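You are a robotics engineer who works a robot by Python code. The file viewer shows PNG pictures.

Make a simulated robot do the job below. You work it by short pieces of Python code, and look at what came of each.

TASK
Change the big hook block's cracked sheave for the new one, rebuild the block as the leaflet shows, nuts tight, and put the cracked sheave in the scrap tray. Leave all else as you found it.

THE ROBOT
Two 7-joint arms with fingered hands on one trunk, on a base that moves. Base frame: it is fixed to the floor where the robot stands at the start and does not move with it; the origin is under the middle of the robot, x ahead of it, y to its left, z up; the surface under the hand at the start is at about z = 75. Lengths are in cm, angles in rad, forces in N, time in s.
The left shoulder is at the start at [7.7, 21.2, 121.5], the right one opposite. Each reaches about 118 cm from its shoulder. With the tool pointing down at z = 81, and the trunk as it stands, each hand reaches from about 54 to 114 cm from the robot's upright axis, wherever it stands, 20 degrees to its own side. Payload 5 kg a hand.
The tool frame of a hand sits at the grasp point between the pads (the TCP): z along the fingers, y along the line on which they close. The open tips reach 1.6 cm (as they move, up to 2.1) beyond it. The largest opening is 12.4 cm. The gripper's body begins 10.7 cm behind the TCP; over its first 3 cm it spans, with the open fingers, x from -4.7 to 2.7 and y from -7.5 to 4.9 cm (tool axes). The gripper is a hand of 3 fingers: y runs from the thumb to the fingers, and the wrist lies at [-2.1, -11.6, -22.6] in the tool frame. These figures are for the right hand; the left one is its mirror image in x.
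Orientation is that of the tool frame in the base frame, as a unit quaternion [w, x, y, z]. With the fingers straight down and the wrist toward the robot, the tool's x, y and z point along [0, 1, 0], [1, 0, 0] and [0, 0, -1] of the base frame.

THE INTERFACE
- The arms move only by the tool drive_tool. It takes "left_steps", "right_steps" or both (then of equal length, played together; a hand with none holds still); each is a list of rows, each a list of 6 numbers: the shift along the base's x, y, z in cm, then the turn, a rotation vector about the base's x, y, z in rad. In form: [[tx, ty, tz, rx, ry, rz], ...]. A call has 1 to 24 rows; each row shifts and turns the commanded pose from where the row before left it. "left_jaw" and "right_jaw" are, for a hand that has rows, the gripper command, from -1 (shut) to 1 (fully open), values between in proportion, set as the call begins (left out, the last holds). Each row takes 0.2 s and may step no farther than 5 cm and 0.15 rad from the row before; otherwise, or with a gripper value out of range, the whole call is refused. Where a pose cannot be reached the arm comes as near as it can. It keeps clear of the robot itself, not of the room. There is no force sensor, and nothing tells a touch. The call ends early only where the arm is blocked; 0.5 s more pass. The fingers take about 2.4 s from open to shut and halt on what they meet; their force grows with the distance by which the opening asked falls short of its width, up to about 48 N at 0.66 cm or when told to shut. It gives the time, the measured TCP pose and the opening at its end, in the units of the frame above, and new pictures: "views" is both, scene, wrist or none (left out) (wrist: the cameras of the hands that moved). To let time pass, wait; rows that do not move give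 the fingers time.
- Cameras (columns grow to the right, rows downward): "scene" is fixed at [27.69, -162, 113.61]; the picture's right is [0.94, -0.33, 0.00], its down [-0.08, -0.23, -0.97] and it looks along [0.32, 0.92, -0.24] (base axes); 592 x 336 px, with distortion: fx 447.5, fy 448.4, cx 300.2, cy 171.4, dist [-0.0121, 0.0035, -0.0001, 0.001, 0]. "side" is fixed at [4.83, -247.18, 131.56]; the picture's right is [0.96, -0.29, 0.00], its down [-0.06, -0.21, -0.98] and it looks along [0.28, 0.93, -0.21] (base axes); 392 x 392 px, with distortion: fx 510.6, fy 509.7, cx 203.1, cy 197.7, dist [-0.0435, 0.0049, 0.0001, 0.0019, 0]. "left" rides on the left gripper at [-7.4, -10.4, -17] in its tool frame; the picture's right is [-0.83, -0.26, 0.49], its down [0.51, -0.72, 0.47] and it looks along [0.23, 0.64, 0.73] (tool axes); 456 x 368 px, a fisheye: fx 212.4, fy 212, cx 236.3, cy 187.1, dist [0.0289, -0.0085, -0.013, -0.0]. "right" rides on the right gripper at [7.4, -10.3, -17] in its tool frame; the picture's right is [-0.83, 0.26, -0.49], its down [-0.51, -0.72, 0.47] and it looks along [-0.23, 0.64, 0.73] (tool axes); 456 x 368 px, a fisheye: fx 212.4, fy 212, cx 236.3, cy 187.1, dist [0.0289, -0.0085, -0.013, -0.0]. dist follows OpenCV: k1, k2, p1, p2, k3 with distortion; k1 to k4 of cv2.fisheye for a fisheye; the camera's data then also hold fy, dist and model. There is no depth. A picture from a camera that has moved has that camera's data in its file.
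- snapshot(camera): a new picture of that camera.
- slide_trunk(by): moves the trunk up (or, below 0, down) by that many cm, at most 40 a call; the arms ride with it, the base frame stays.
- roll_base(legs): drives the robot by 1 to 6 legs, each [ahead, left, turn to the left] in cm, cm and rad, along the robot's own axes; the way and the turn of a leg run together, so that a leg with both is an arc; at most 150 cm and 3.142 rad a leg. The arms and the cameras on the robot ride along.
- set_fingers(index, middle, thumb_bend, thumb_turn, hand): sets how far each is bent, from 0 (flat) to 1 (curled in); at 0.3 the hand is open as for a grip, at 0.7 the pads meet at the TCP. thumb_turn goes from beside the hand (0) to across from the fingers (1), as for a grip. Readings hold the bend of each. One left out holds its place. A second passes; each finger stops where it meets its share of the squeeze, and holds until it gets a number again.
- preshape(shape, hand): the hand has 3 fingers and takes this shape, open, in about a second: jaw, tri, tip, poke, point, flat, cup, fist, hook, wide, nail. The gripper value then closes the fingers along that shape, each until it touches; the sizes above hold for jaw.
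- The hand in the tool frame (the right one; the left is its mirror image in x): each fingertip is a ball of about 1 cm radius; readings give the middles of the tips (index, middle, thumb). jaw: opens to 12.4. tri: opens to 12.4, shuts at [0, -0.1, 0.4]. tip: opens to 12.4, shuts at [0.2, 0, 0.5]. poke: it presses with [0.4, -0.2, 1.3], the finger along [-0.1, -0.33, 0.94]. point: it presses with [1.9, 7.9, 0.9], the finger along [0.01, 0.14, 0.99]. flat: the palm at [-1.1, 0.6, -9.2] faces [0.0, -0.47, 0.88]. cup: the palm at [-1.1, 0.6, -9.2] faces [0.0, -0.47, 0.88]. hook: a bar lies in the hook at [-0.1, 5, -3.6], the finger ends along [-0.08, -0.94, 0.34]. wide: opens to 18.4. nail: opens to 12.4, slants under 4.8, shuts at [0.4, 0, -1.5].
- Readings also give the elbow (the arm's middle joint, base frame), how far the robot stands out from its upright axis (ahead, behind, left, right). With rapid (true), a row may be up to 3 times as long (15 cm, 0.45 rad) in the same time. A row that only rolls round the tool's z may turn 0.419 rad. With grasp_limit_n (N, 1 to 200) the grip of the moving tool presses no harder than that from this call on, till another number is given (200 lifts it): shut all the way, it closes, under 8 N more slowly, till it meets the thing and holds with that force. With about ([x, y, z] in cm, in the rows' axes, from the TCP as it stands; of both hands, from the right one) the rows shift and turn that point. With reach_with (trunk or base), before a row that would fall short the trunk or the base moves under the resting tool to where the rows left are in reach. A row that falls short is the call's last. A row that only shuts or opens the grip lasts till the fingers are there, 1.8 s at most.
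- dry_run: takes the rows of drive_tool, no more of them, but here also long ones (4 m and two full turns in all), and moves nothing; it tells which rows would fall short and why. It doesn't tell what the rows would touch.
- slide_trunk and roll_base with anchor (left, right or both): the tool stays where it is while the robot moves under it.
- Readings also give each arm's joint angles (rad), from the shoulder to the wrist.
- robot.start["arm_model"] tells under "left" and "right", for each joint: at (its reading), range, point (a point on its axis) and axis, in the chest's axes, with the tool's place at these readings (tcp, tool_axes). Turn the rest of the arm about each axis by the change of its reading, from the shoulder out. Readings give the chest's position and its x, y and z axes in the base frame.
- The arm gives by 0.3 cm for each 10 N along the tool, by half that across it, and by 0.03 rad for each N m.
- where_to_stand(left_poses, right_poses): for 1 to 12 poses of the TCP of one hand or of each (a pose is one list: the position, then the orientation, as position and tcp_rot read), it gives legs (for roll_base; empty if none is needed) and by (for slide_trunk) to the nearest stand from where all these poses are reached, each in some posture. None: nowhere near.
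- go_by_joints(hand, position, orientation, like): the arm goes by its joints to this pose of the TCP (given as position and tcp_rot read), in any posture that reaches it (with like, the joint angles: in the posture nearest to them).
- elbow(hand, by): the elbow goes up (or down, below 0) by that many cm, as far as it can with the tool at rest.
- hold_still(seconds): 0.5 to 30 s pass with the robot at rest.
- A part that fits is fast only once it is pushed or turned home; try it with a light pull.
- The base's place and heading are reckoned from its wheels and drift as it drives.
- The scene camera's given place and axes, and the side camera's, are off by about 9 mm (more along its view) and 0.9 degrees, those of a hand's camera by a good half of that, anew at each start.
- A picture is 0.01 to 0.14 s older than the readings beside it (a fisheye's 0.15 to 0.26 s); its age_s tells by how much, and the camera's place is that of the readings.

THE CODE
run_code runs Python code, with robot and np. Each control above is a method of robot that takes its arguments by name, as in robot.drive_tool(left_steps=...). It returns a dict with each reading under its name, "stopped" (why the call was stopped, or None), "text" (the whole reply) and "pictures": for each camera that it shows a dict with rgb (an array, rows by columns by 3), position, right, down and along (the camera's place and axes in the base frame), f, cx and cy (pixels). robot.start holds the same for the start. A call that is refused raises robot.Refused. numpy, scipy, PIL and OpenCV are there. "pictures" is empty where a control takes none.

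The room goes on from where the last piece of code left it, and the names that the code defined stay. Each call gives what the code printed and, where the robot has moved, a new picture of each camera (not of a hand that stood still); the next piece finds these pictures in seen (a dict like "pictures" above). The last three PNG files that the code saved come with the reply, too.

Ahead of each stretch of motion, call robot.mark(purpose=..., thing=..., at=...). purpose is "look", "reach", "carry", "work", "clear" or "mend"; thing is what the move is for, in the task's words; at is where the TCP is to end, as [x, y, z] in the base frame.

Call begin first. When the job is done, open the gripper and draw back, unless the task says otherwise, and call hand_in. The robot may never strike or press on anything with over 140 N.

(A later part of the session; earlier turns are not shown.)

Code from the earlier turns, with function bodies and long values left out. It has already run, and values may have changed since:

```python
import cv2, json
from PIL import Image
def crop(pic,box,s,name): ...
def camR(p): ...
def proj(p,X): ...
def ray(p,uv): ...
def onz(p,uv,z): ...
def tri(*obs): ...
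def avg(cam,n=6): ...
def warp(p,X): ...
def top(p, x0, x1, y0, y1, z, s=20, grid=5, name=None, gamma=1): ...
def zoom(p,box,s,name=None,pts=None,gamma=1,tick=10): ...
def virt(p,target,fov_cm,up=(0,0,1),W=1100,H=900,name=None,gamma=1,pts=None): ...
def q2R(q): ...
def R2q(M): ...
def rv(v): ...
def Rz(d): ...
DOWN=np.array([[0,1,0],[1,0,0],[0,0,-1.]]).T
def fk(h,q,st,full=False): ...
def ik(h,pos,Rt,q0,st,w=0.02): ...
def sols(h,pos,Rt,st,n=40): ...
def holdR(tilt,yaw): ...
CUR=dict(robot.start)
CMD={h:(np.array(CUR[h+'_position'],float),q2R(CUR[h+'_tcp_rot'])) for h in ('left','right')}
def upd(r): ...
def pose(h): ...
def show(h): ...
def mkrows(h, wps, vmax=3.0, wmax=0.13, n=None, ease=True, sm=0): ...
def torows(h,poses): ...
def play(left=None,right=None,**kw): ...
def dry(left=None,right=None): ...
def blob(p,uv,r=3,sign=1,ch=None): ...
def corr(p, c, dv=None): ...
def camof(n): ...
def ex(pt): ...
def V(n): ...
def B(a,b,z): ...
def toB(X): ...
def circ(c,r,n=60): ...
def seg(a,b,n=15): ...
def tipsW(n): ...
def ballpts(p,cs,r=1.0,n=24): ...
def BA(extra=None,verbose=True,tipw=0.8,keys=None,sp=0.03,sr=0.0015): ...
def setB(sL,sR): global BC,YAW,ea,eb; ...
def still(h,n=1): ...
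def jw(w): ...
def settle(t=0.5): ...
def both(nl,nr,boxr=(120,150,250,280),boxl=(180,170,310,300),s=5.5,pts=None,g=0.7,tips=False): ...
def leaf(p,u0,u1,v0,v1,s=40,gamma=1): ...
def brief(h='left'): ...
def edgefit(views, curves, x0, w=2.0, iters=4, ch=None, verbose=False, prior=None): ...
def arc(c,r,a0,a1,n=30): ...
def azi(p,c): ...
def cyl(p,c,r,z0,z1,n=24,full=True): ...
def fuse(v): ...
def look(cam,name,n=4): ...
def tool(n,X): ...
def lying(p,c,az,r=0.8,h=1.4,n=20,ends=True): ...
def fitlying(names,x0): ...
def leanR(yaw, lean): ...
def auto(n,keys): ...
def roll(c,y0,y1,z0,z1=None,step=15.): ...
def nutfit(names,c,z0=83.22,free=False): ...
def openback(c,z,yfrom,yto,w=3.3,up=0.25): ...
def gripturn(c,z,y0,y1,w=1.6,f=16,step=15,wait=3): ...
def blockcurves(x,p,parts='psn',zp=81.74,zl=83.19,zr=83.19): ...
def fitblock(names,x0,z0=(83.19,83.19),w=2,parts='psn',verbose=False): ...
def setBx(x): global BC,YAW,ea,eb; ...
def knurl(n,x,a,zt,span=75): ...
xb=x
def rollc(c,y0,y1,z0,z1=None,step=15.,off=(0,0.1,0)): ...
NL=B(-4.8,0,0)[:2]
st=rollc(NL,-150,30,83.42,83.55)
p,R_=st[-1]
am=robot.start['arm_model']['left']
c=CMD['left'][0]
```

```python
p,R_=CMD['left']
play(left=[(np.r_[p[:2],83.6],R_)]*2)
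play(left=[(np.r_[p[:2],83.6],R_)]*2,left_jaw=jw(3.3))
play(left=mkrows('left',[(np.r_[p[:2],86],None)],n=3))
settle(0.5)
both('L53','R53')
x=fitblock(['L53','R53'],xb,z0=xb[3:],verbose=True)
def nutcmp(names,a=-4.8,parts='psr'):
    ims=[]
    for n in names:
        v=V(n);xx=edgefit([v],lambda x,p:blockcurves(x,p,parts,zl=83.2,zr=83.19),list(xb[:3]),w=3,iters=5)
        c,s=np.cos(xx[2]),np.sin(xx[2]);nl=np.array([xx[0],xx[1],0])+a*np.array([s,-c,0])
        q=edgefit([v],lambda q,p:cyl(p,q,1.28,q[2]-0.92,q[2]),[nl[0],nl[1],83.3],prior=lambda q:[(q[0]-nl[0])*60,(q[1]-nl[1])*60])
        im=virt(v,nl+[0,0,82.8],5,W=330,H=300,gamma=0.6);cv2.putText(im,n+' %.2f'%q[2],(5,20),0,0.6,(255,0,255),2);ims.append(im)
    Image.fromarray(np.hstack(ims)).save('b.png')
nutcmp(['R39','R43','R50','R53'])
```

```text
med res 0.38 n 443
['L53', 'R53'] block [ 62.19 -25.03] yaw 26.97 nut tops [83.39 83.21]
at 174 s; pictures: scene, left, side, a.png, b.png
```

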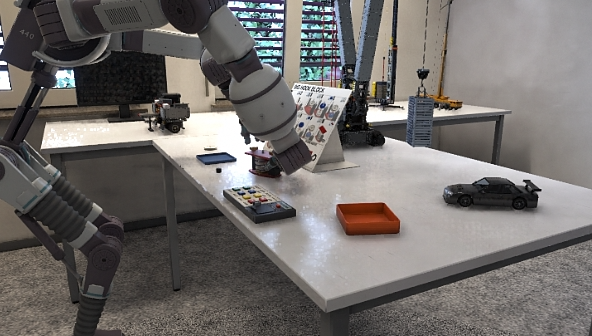

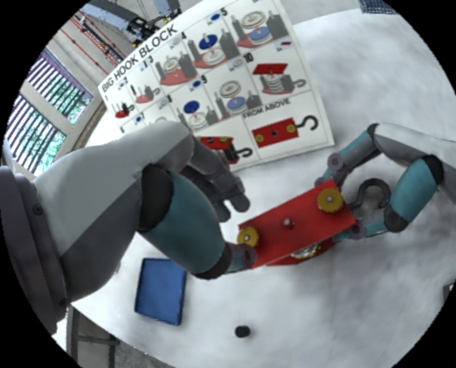

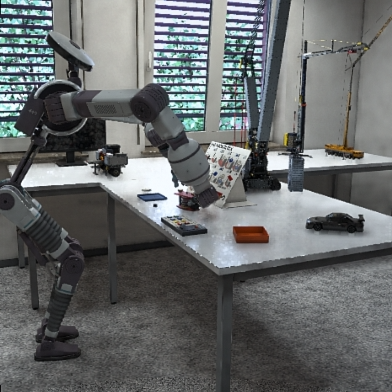

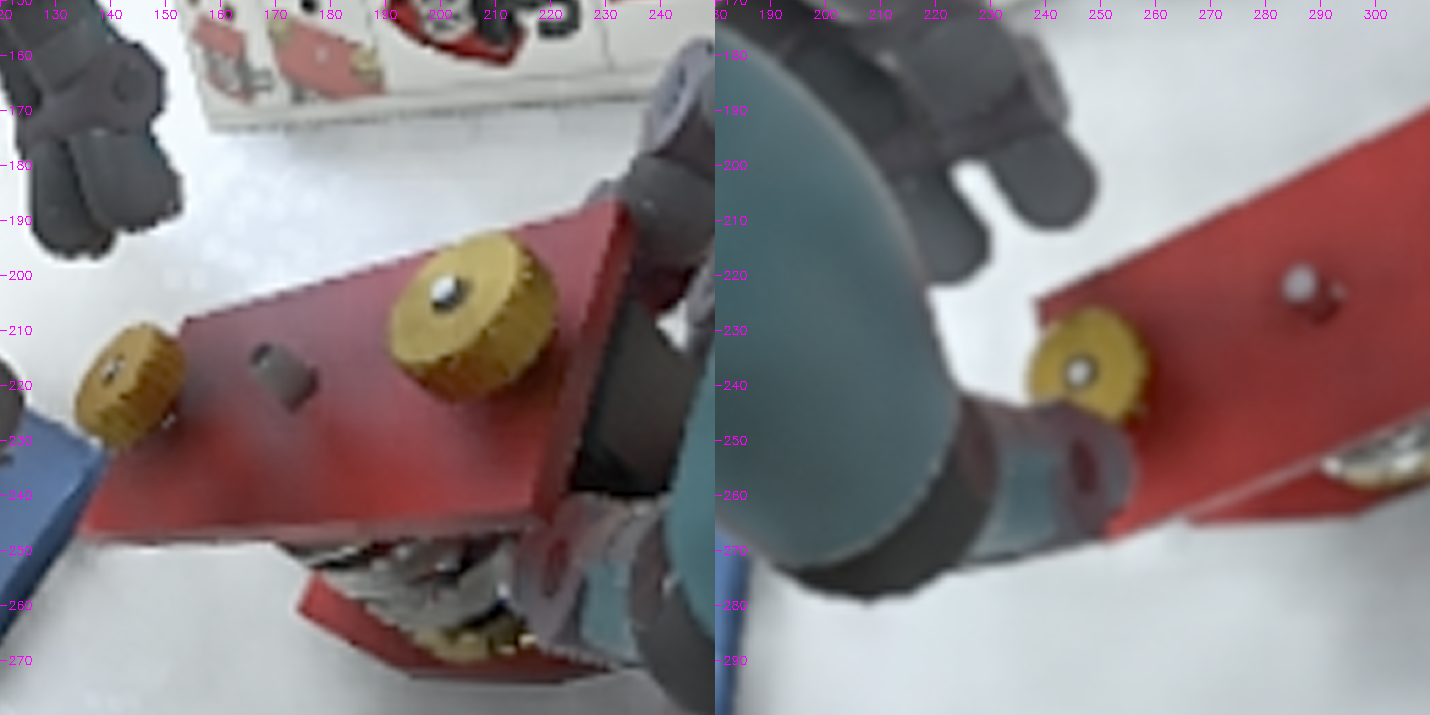

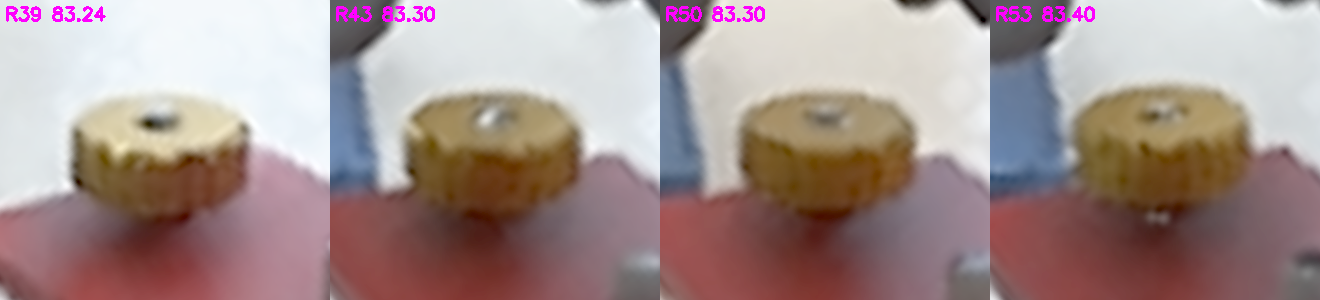

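```python
xb=x;setBx(xb);NL=B(-4.8,0,0)[:2];print(NL)
R_=Rz(30)@DOWN;TH=np.array([0,-7.2,0.2])
th0=np.r_[NL,84.6]+2.9*np.array([np.cos(np.radians(200)),np.sin(np.radians(200)),0])
tgt=th0-R_@TH;print(tgt)
robot.mark(purpose='reach',thing='left nut',at=list(tgt))
play(left=mkrows('left',[(tgt+[0,0,0.8],R_),(tgt,R_)],n=10),left_jaw=1,grasp_limit_n=200)
settle(0.5);brief()
both('L54','R54',boxr=(100,130,250,280),boxl=(130,150,310,330),s=4.5,tips=True)
```

```text
[ 60.01597626 -20.74913649]
[ 63.52625057 -18.14099491  84.8       ]
left t 176.5 cmd [ 63.53 -18.14  84.8 ] err [-0.05  0.01  0.01] rot [0.    0.    0.004] w 12.29 tips [[-1.16, 6.98, 0.43], [1.19, 7.09, 0.42], [-0.03, -7.33, 0.16]]
at 176 s; pictures: scene, left, side, a.png
```

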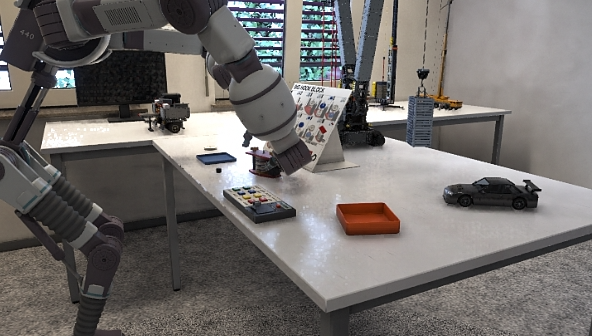

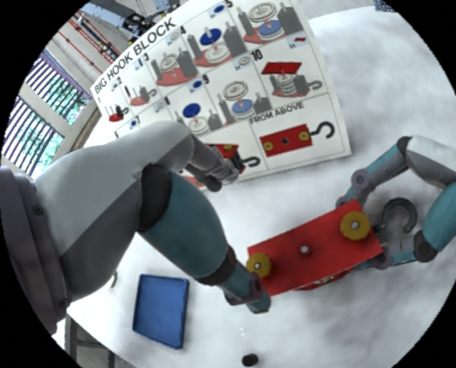

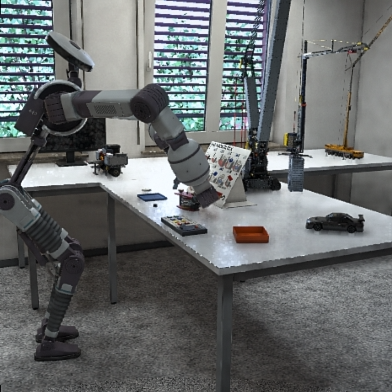

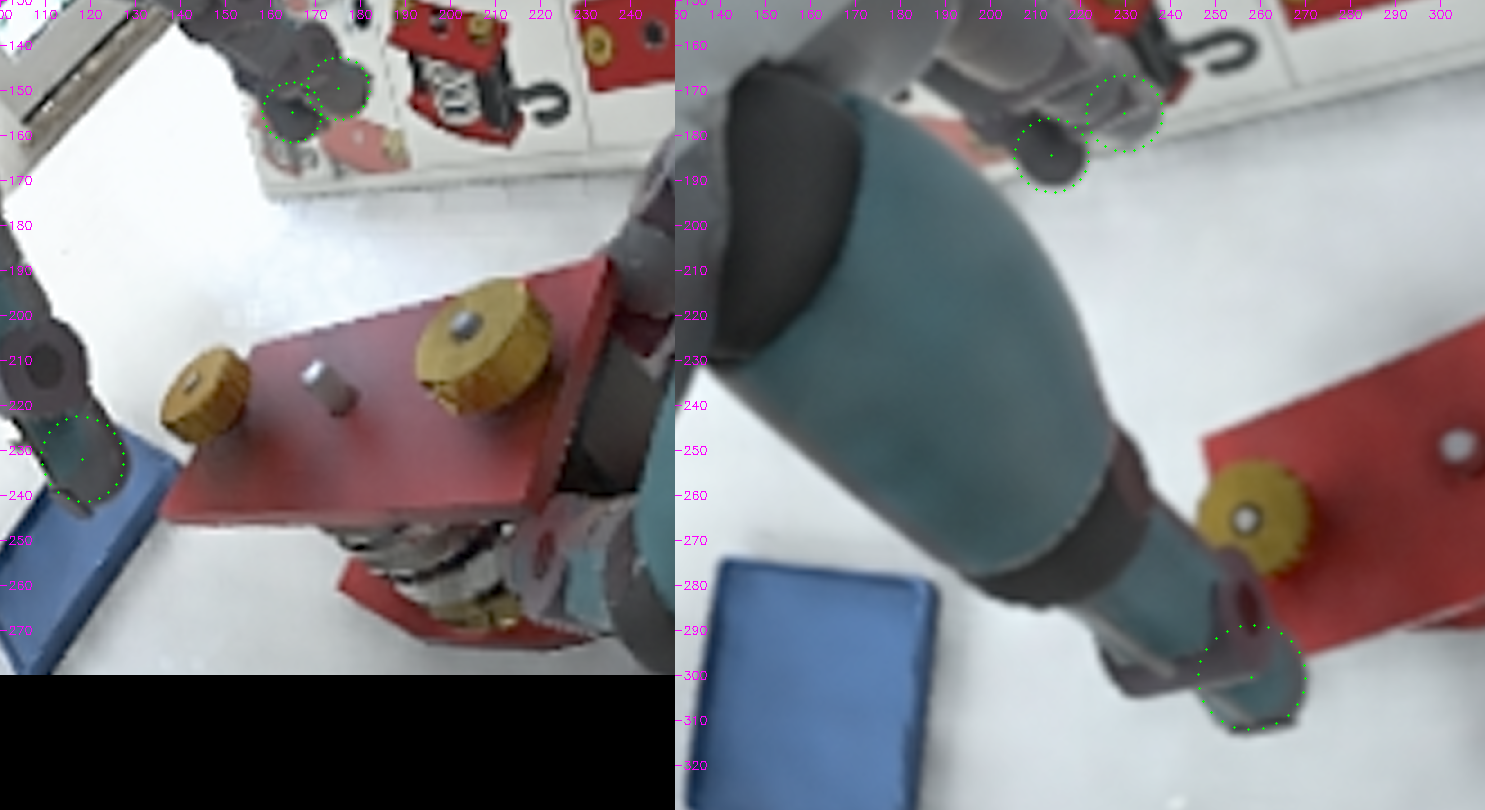

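```python
x=fitblock(['L54','R54'],xb,z0=xb[3:],verbose=True);xb=x;setBx(xb);NL=B(-4.8,0,0)[:2];print(NL)
TH=np.array([-0.02,-7.27,0.18])
def orbit(c,r,a0,turns,z0,z1,R_,n=16,rin=None,rout=None):
    N=int(round(abs(turns)*n));out=[]
    for i in range(1,N+1):
        a=np.radians(a0)+np.sign(turns)*2*np.pi*i/n;rr=r
        if rin is not None and i==1: rr=(r+rin)/2
        if rout is not None and i==N: rr=rout
        if rout is not None and i==N-1: rr=(2*r+rout)/3
        out.append((np.array([c[0]+rr*np.cos(a),c[1]+rr*np.sin(a),z0+(z1-z0)*i/N])-R_@TH,R_))
    return out
R_=Rz(30)@DOWN
robot.mark(purpose='work',thing='left nut',at=list(CMD['left'][0]-[0,0,1.3]))
a0=200;p0=np.r_[NL+2.7*np.array([np.cos(np.radians(a0)),np.sin(np.radians(a0))]),83.1]-R_@TH
play(left=mkrows('left',[(p0,R_)],n=3))
play(left=orbit(NL,2.17,a0,1.5,83.1,83.3,R_,rin=2.7,rout=2.7))
settle(0.5);brief()
both('L55','R55',boxr=(100,130,250,280),boxl=(130,150,310,330),s=4.5)
x=fitblock(['L55','R55'],xb,z0=(83.55,83.2),verbose=True)
nutcmp(['R39','R53','R54','R55'])
```

```text
med res 0.37 n 477
['L54', 'R54'] block [ 62.34 -24.96] yaw 25.65 nut tops [83.29 83.1 ]
[ 60.26534123 -20.63746806]
left t 183.1 cmd [ 69.09 -16.06  83.48] err [0.06 0.02 0.16] rot [0.    0.    0.004] w 12.0 tips [[-1.16, 6.98, 0.43], [1.19, 7.09, 0.42], [0.05, -7.22, 0.2]]
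med res 0.40 n 482
['L55', 'R55'] block [ 62.4  -24.94] yaw 25.57 nut tops [83.28 83.1 ]
at 183 s; pictures: scene, left, side, a.png, b.png
```

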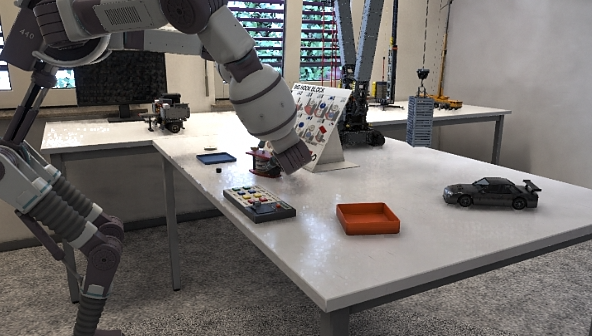

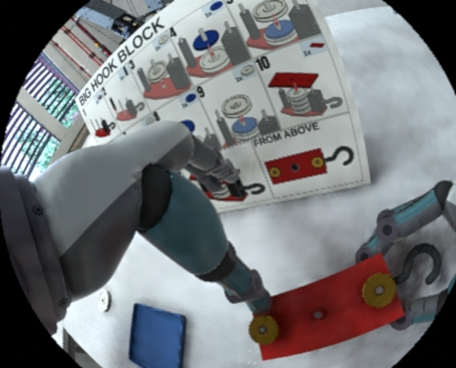

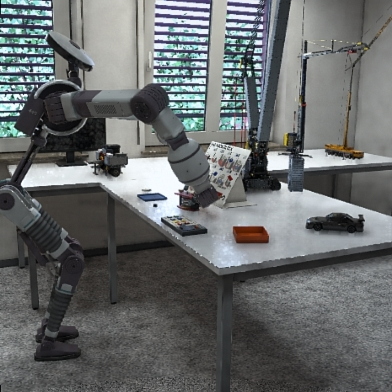

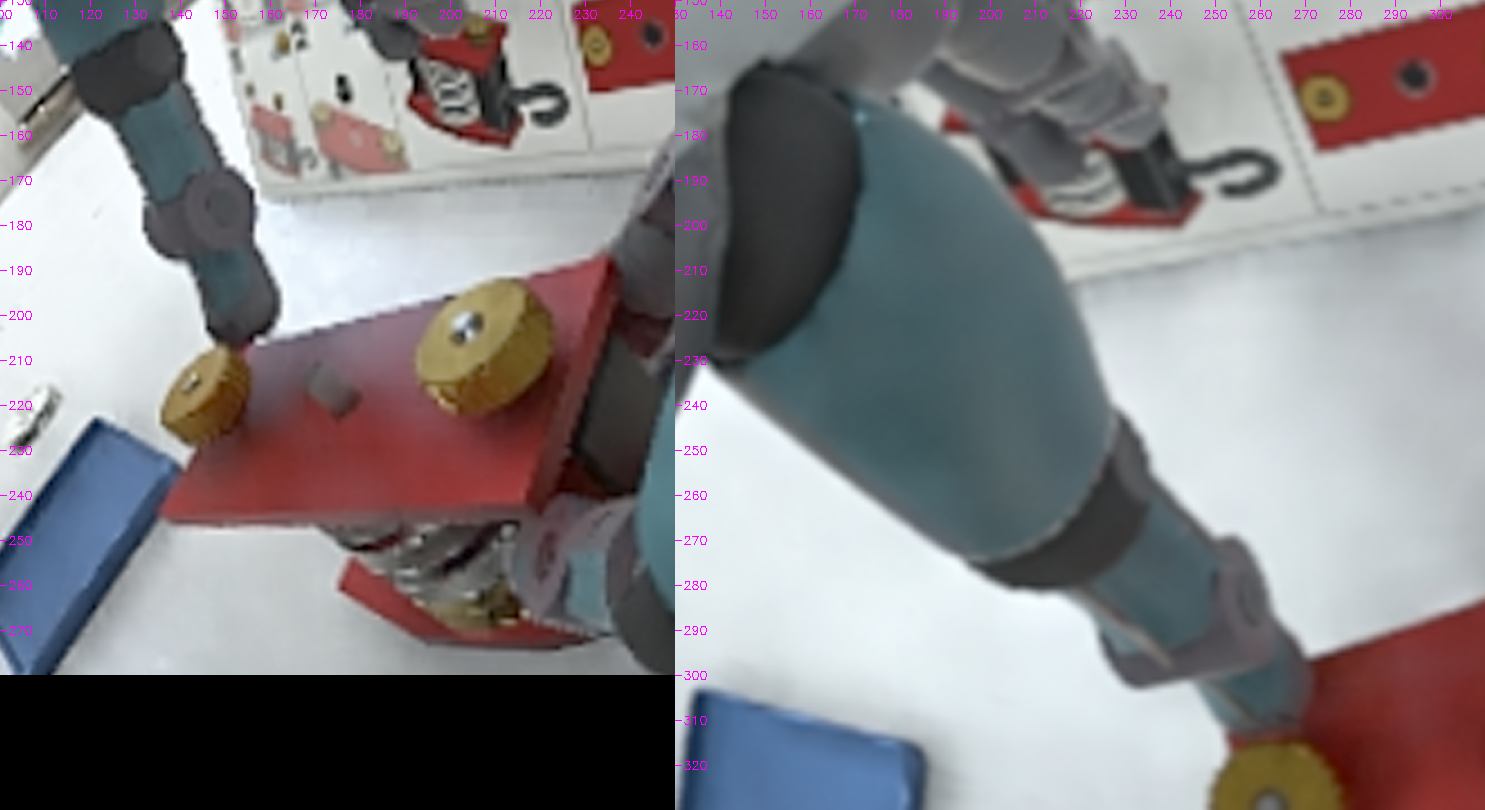

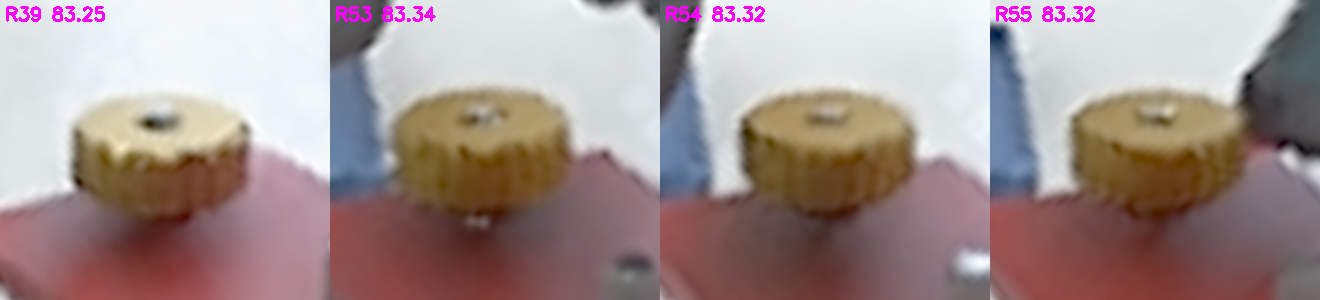

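```python
xb=x;setBx(xb);NL=B(-4.8,0,0)[:2]
R_=Rz(30)@DOWN
o=orbit(NL,1.88,20,1.5,82.95,83.05,R_,rin=2.7,rout=2.7)
play(left=o[:12])
both('L56','R56',boxr=(100,130,250,280),boxl=(170,190,320,368),s=4.5);brief()
play(left=o[12:])
settle(0.5);brief()
look('left','L57');look('right','R57')
x=fitblock(['L57','R57'],xb,z0=(83.45,83.15),verbose=True)
nutcmp(['R39','R55','R56','R57'])
```

```text
left t 185.9 cmd [ 67.25 -18.72  83.18] err [-0.03 -0.1   0.07] rot [0.001 0.002 0.009] w 12.11 tips [[-1.16, 6.98, 0.43], [1.19, 7.09, 0.42], [-0.19, -7.08, 0.35]]
left t 189.3 cmd [ 64.07 -17.88  83.23] err [ 0.01 -0.04  0.04] rot [-0.002  0.001  0.003] w 11.72 tips [[-1.16, 6.98, 0.43], [1.19, 7.09, 0.42], [-0.1, -7.32, 0.24]]
med res 0.34 n 457
['L57', 'R57'] block [ 62.46 -25.04] yaw 25.64 nut tops [83.39 83.21]
at 190 s; pictures: scene, left, side, a.png, b.png
```

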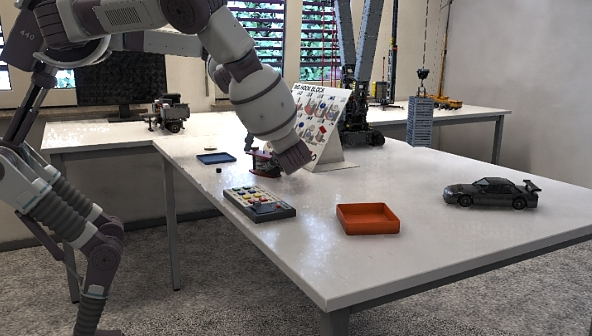

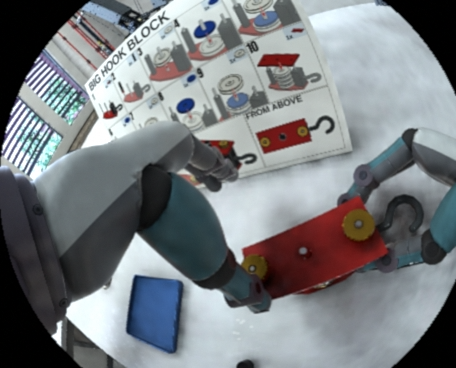

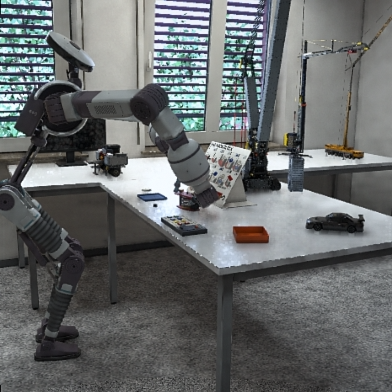

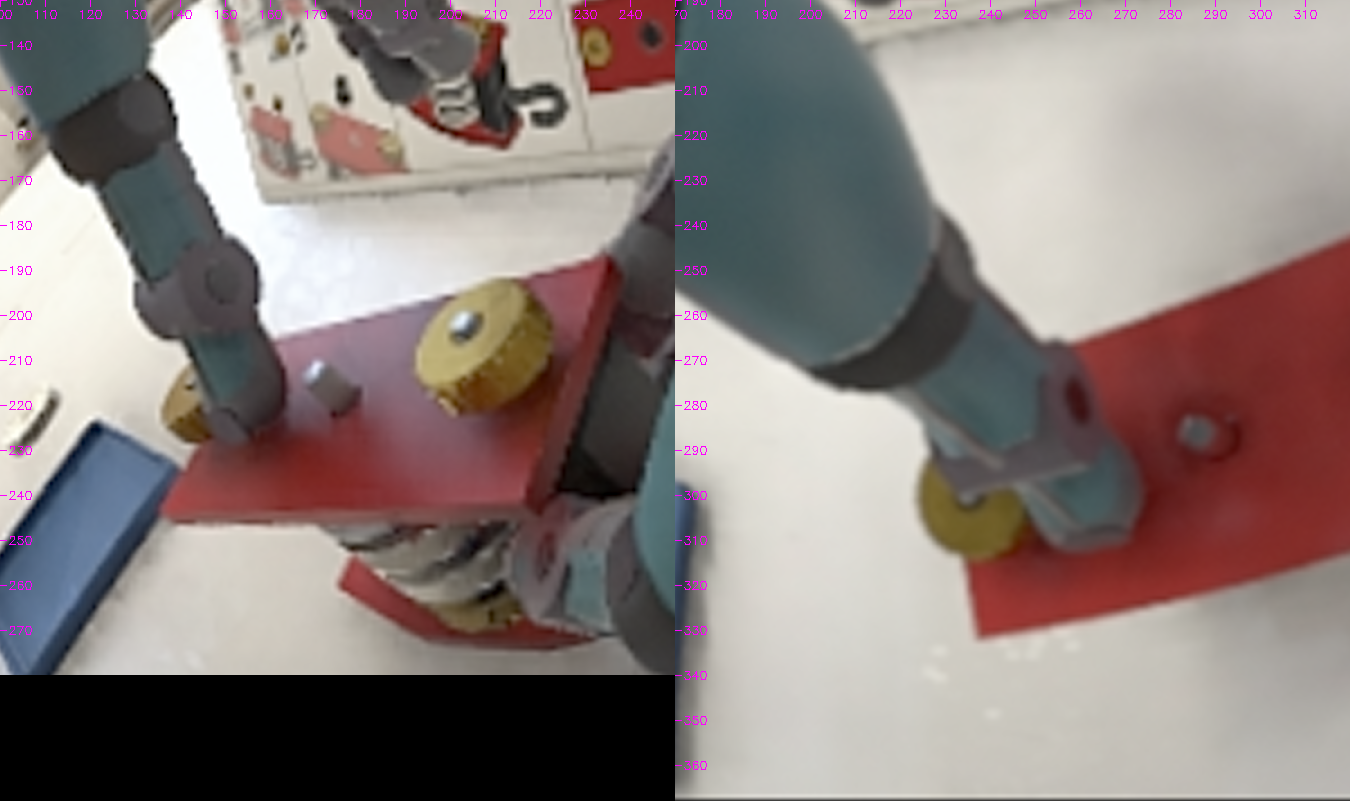

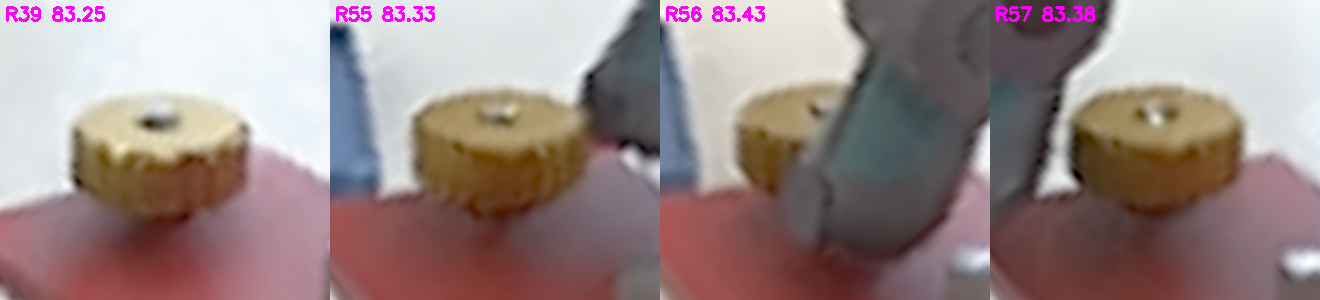

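```python
xb=x;setBx(xb);NL=B(-4.8,0,0)[:2];print(NL)
robot.mark(purpose='work',thing='left nut',at=[NL[0],NL[1],83.5])
p,R_=CMD['left']
play(left=mkrows('left',[(p+[0,0,2.4],R_),(np.r_[NL,86.3],R_)],n=5,sm=1),left_jaw=jw(3.4))
play(left=roll(NL,30,-210,86.3,step=20))
brief();print(CUR['left_joint angles'],CUR['left_elbow'])
dry(left=rollc(NL,-210,60,86.3))
both('L58','R58')
x=fitblock(['L58','R58'],xb,z0=xb[3:],verbose=True)
```

```text
[ 60.37875707 -20.71117554]
left t 194.7 cmd [ 60.38 -20.71  86.3 ] err [-0.04 -0.03  0.1 ] rot [-0.005  0.001  0.002] w 3.33 tips [[-1.21, 2.64, 0.43], [1.16, 2.71, 0.53], [-0.01, -2.82, 0.43]]
[1.958, -0.093, -1.665, 1.206, 1.953, -1.897, -2.304] [54.73, 13.26, 114.49]
every row is in reach
left fingertips at the last pose, as now bent (base frame): [[62.7, -19.2, 85.8], [60.6, -17.9, 85.8], [58.9, -23.3, 85.9]]
med res 0.33 n 472
['L58', 'R58'] block [ 62.37 -24.92] yaw 25.77 nut tops [83.37 83.19]
at 195 s; pictures: scene, left, side, a.png
```

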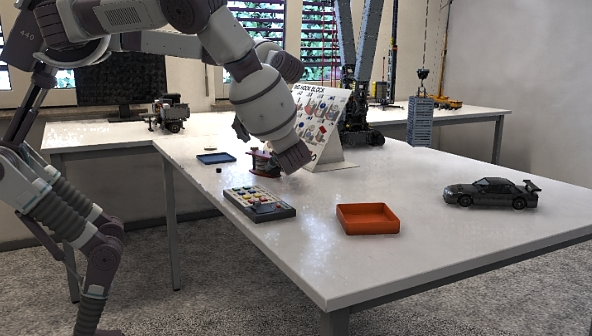

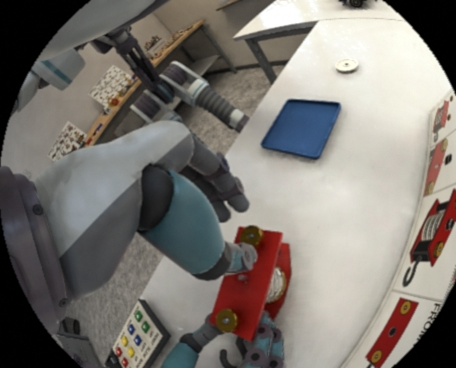

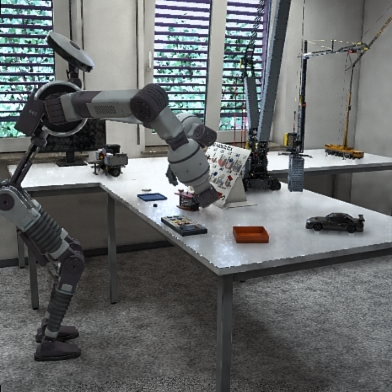

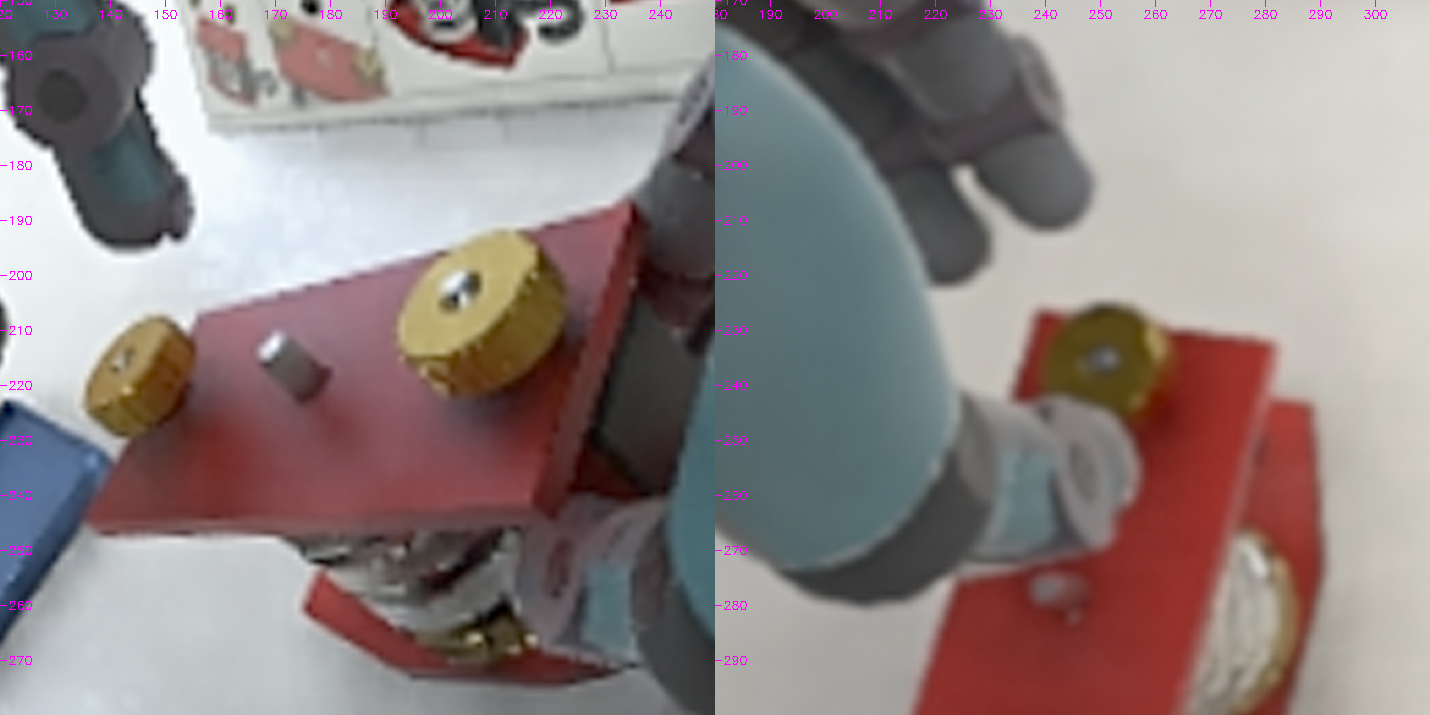

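```python
xb=x;setBx(xb);NL=B(-4.8,0,0)[:2];print(NL)
R_=Rz(-210)@DOWN
play(left=mkrows('left',[(np.r_[NL,83.42]-R_@np.array([0,0.05,0]),R_)],n=4))
play(left=still('left',3),left_jaw=-1,grasp_limit_n=8)
brief()
st=rollc(NL,-210,60,83.42,83.55,off=(0,0.05,0))
p,R_=st[-1]
play(left=st)
brief();print(CUR['left_joint angles'])
both('L59','R59')
x=fitblock(['L59','R59'],xb,z0=xb[3:],parts='psr',verbose=True)
```

```text
[ 60.28173254 -20.59910755]
left t 197.5 cmd [ 60.33 -20.62  83.42] err [ 0.04 -0.12 -0.03] rot [-0.001 -0.003  0.003] w 1.72 tips [[-1.28, 1.63, 0.53], [1.18, 1.62, 0.4], [0.01, -2.16, 0.27]]
left t 201.7 cmd [ 60.26 -20.64  83.55] err [ 0.11 -0.16 -0.04] rot [-0.002 -0.008  0.002] w 1.66 tips [[-1.28, 1.63, 0.53], [1.18, 1.62, 0.4], [-0.09, -1.99, 0.34]]
[1.936, -0.077, -1.744, 1.597, 1.155, -2.009, 2.709]
med res 0.36 n 249
['L59', 'R59'] block [ 62.4  -24.92] yaw 26.04 nut tops [83.37 83.2 ]
at 202 s; pictures: scene, left, side, a.png
```

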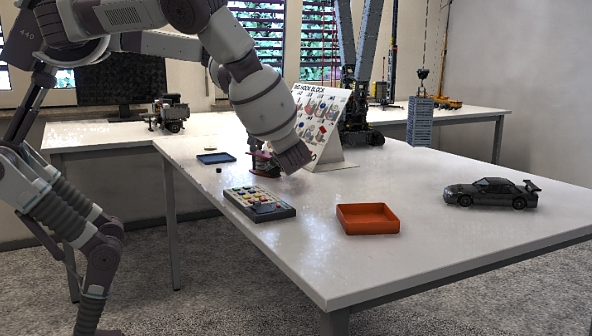

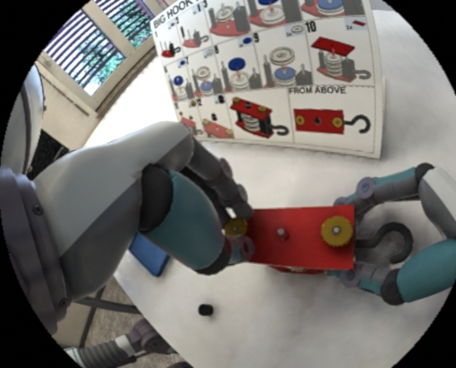

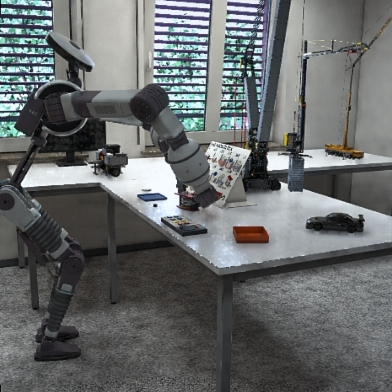

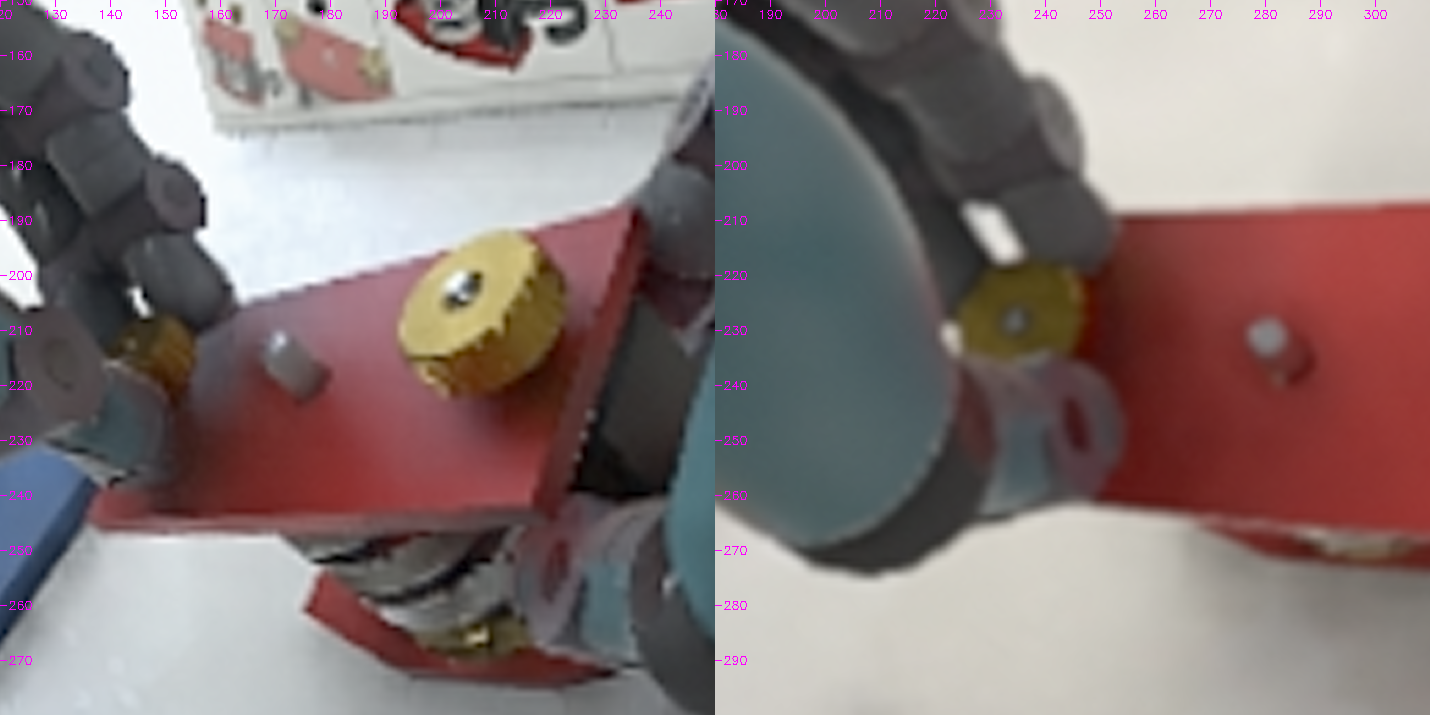

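```python
p,R_=CMD['left']
play(left=[(p+[0,0,0.3],R_),(p+[0,0,0.6],R_)])
settle(0.5);brief()
both('L60','R60')
x=fitblock(['L60','R60'],xb,z0=xb[3:],parts='psr',verbose=True)
nutcmp(['R39','R58','R59','R60'])
```

```text
left t 202.9 cmd [ 60.26 -20.64  84.15] err [ 0.24 -0.06 -0.14] rot [ 0.004 -0.001 -0.002] w 1.6 tips [[-1.28, 1.63, 0.53], [1.18, 1.62, 0.4], [-0.11, -2.04, 0.44]]
med res 0.37 n 336
['L60', 'R60'] block [ 62.55 -25.03] yaw 25.07 nut tops [83.37 83.28]
at 203 s; pictures: scene, left, side, a.png, b.png
```

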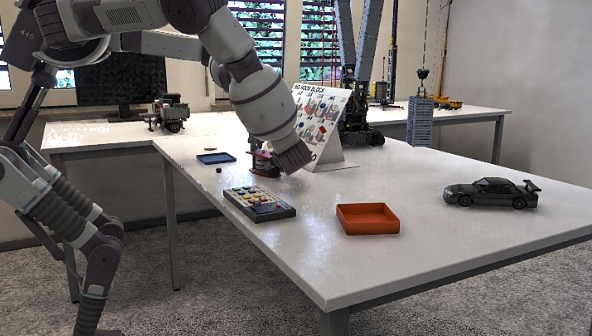

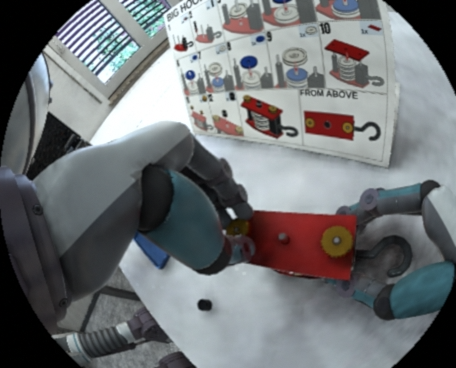

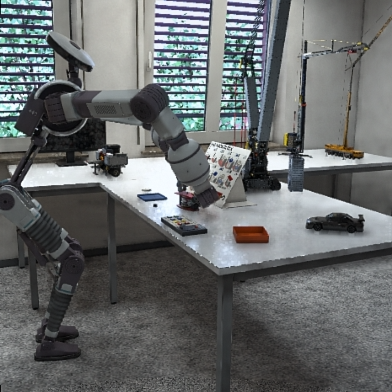

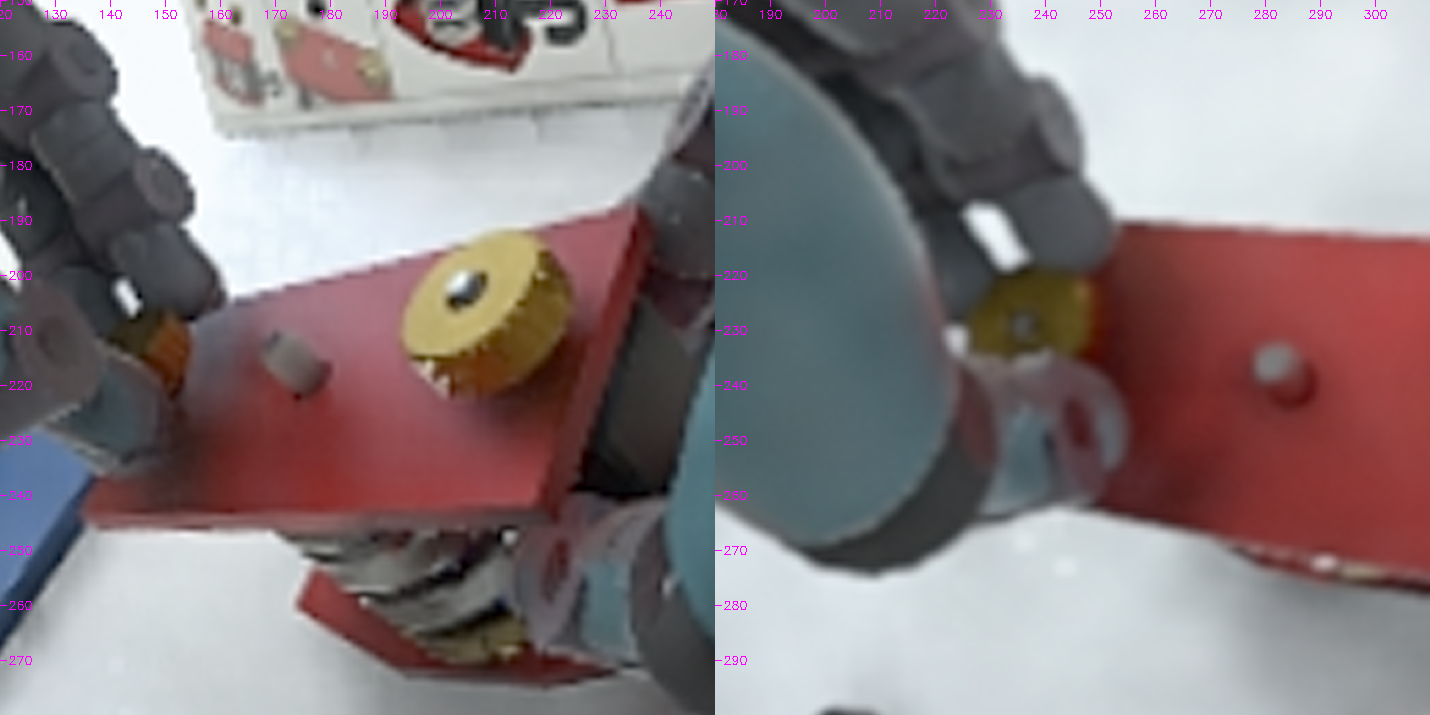

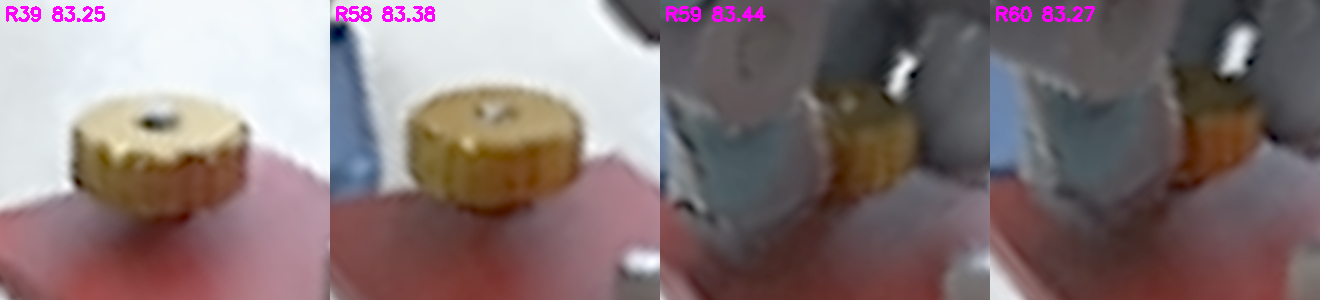

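```python
def windback(c,y0,y1,zup=86.2,drop=0.0):
    p,R_=CMD['left']
    if drop: play(left=[(p-[0,0,drop],R_)]);p=CMD['left'][0]
    play(left=[(p,R_)]*2+mkrows('left',[(np.r_[c[:2],zup],None)],n=3),left_jaw=jw(3.4))
    play(left=roll(c,y0,y1,zup,step=22))
def meas(n,z0,parts='psn'):
    global xb
    look('left','L%d'%n);look('right','R%d'%n)
    xb=fitblock(['L%d'%n,'R%d'%n],xb,z0=z0,parts=parts);setBx(xb);print('L-R %.2f'%(xb[3]-xb[4]))
windback(NL,60,-215,drop=0.4)
settle(0.5);meas(61,(83.47,83.19))
both('L61','R61');nutcmp(['R39','R50','R58','R61']);brief()
```

```text
['L61', 'R61'] block [ 62.41 -24.91] yaw 26.24 nut tops [83.49 83.19]
L-R 0.30
left t 210.5 cmd [ 60.28 -20.6   86.2 ] err [-0.06 -0.18 -0.01] rot [0.    0.    0.002] w 3.41 tips [[-1.18, 2.7, 0.47], [1.19, 2.75, 0.47], [0.03, -2.77, 0.47]]
at 210 s; pictures: scene, left, side, a.png, b.png
```

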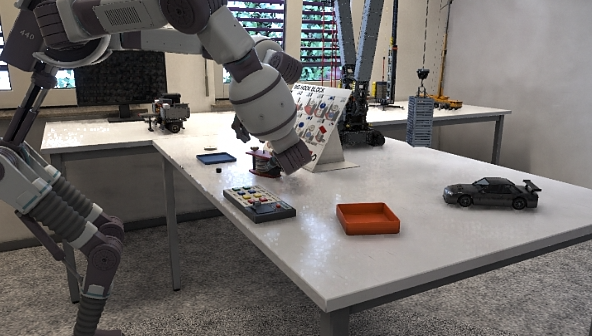

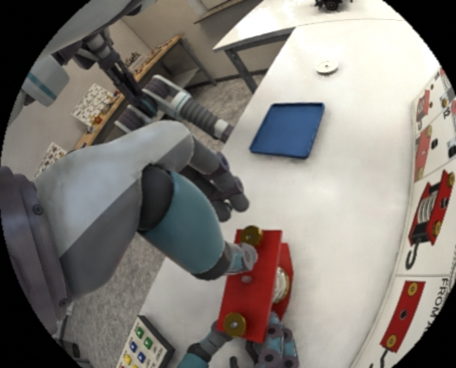

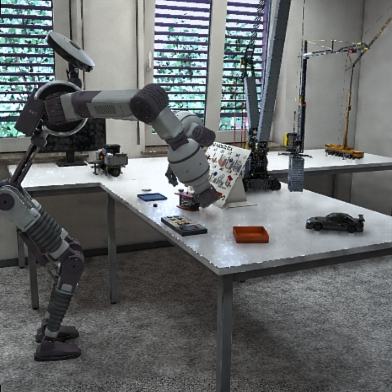

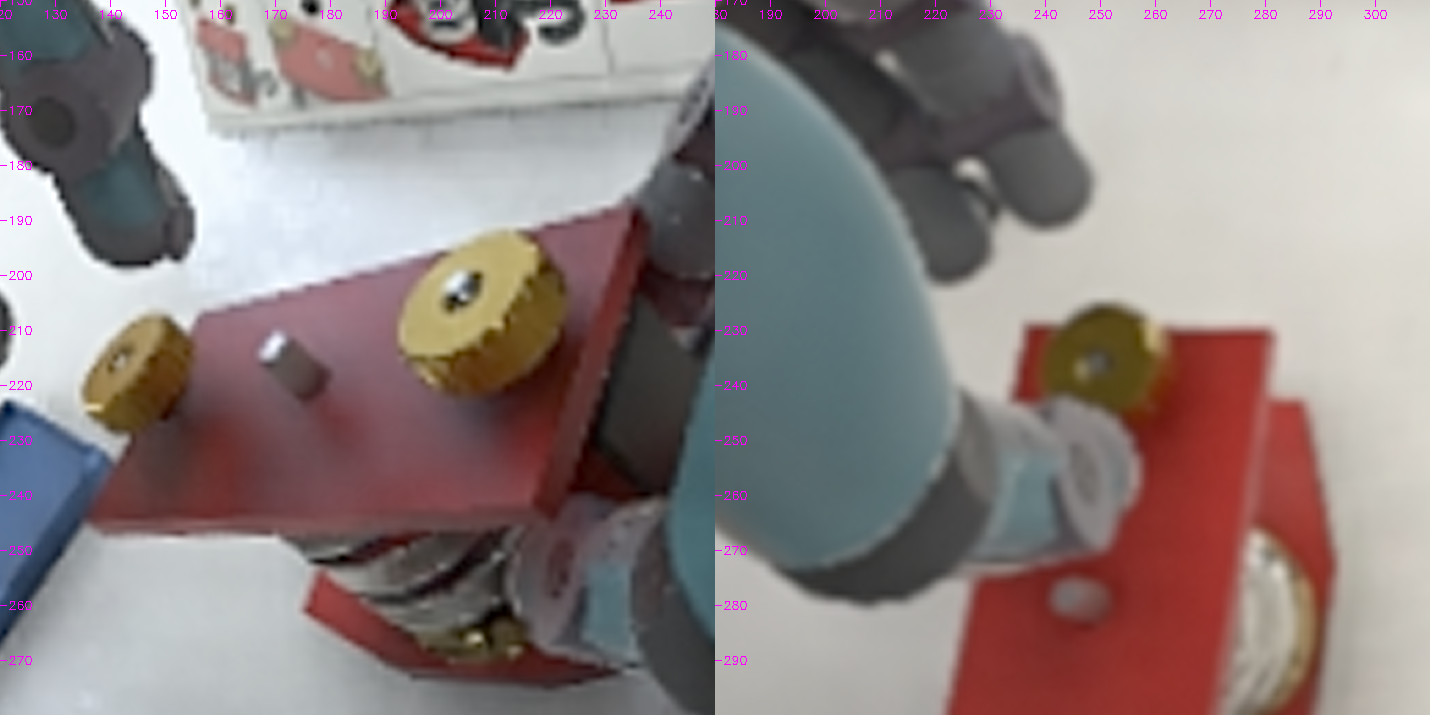

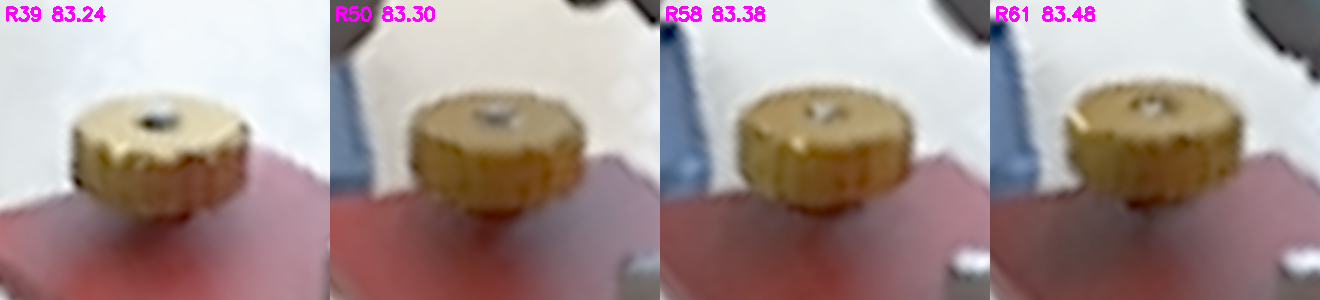

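```python
def gripstroke(c,y0,y1,z0,z1,F=8,step=15.):
    R_=Rz(y0)@DOWN
    play(left=mkrows('left',[(np.r_[c,z0]-R_@np.array([0,0.05,0]),R_)],n=4))
    play(left=still('left',3),left_jaw=-1,grasp_limit_n=F)
    brief()
    play(left=rollc(c,y0,y1,z0,z1,step=step,off=(0,0.05,0)))
NL=B(-4.8,0,0)[:2]
gripstroke(NL,-215,55,83.45,83.95)
settle(0.5);brief()
both('L62','R62');nutcmp(['R39','R58','R61','R62'])
```

```text
left t 213.5 cmd [ 60.33 -20.63  83.45] err [ 0.05 -0.28  0.14] rot [-0.001 -0.003  0.002] w 1.78 tips [[-1.19, 1.9, 0.41], [1.31, 1.64, 0.39], [-0.03, -2.01, 0.37]]
left t 218.3 cmd [ 60.26 -20.65  83.95] err [0.06 0.06 0.13] rot [ 0.005  0.003 -0.003] w 1.71 tips [[-1.19, 1.9, 0.41], [1.32, 1.74, 0.38], [0.09, -1.95, 0.46]]
at 218 s; pictures: scene, left, side, a.png, b.png
```

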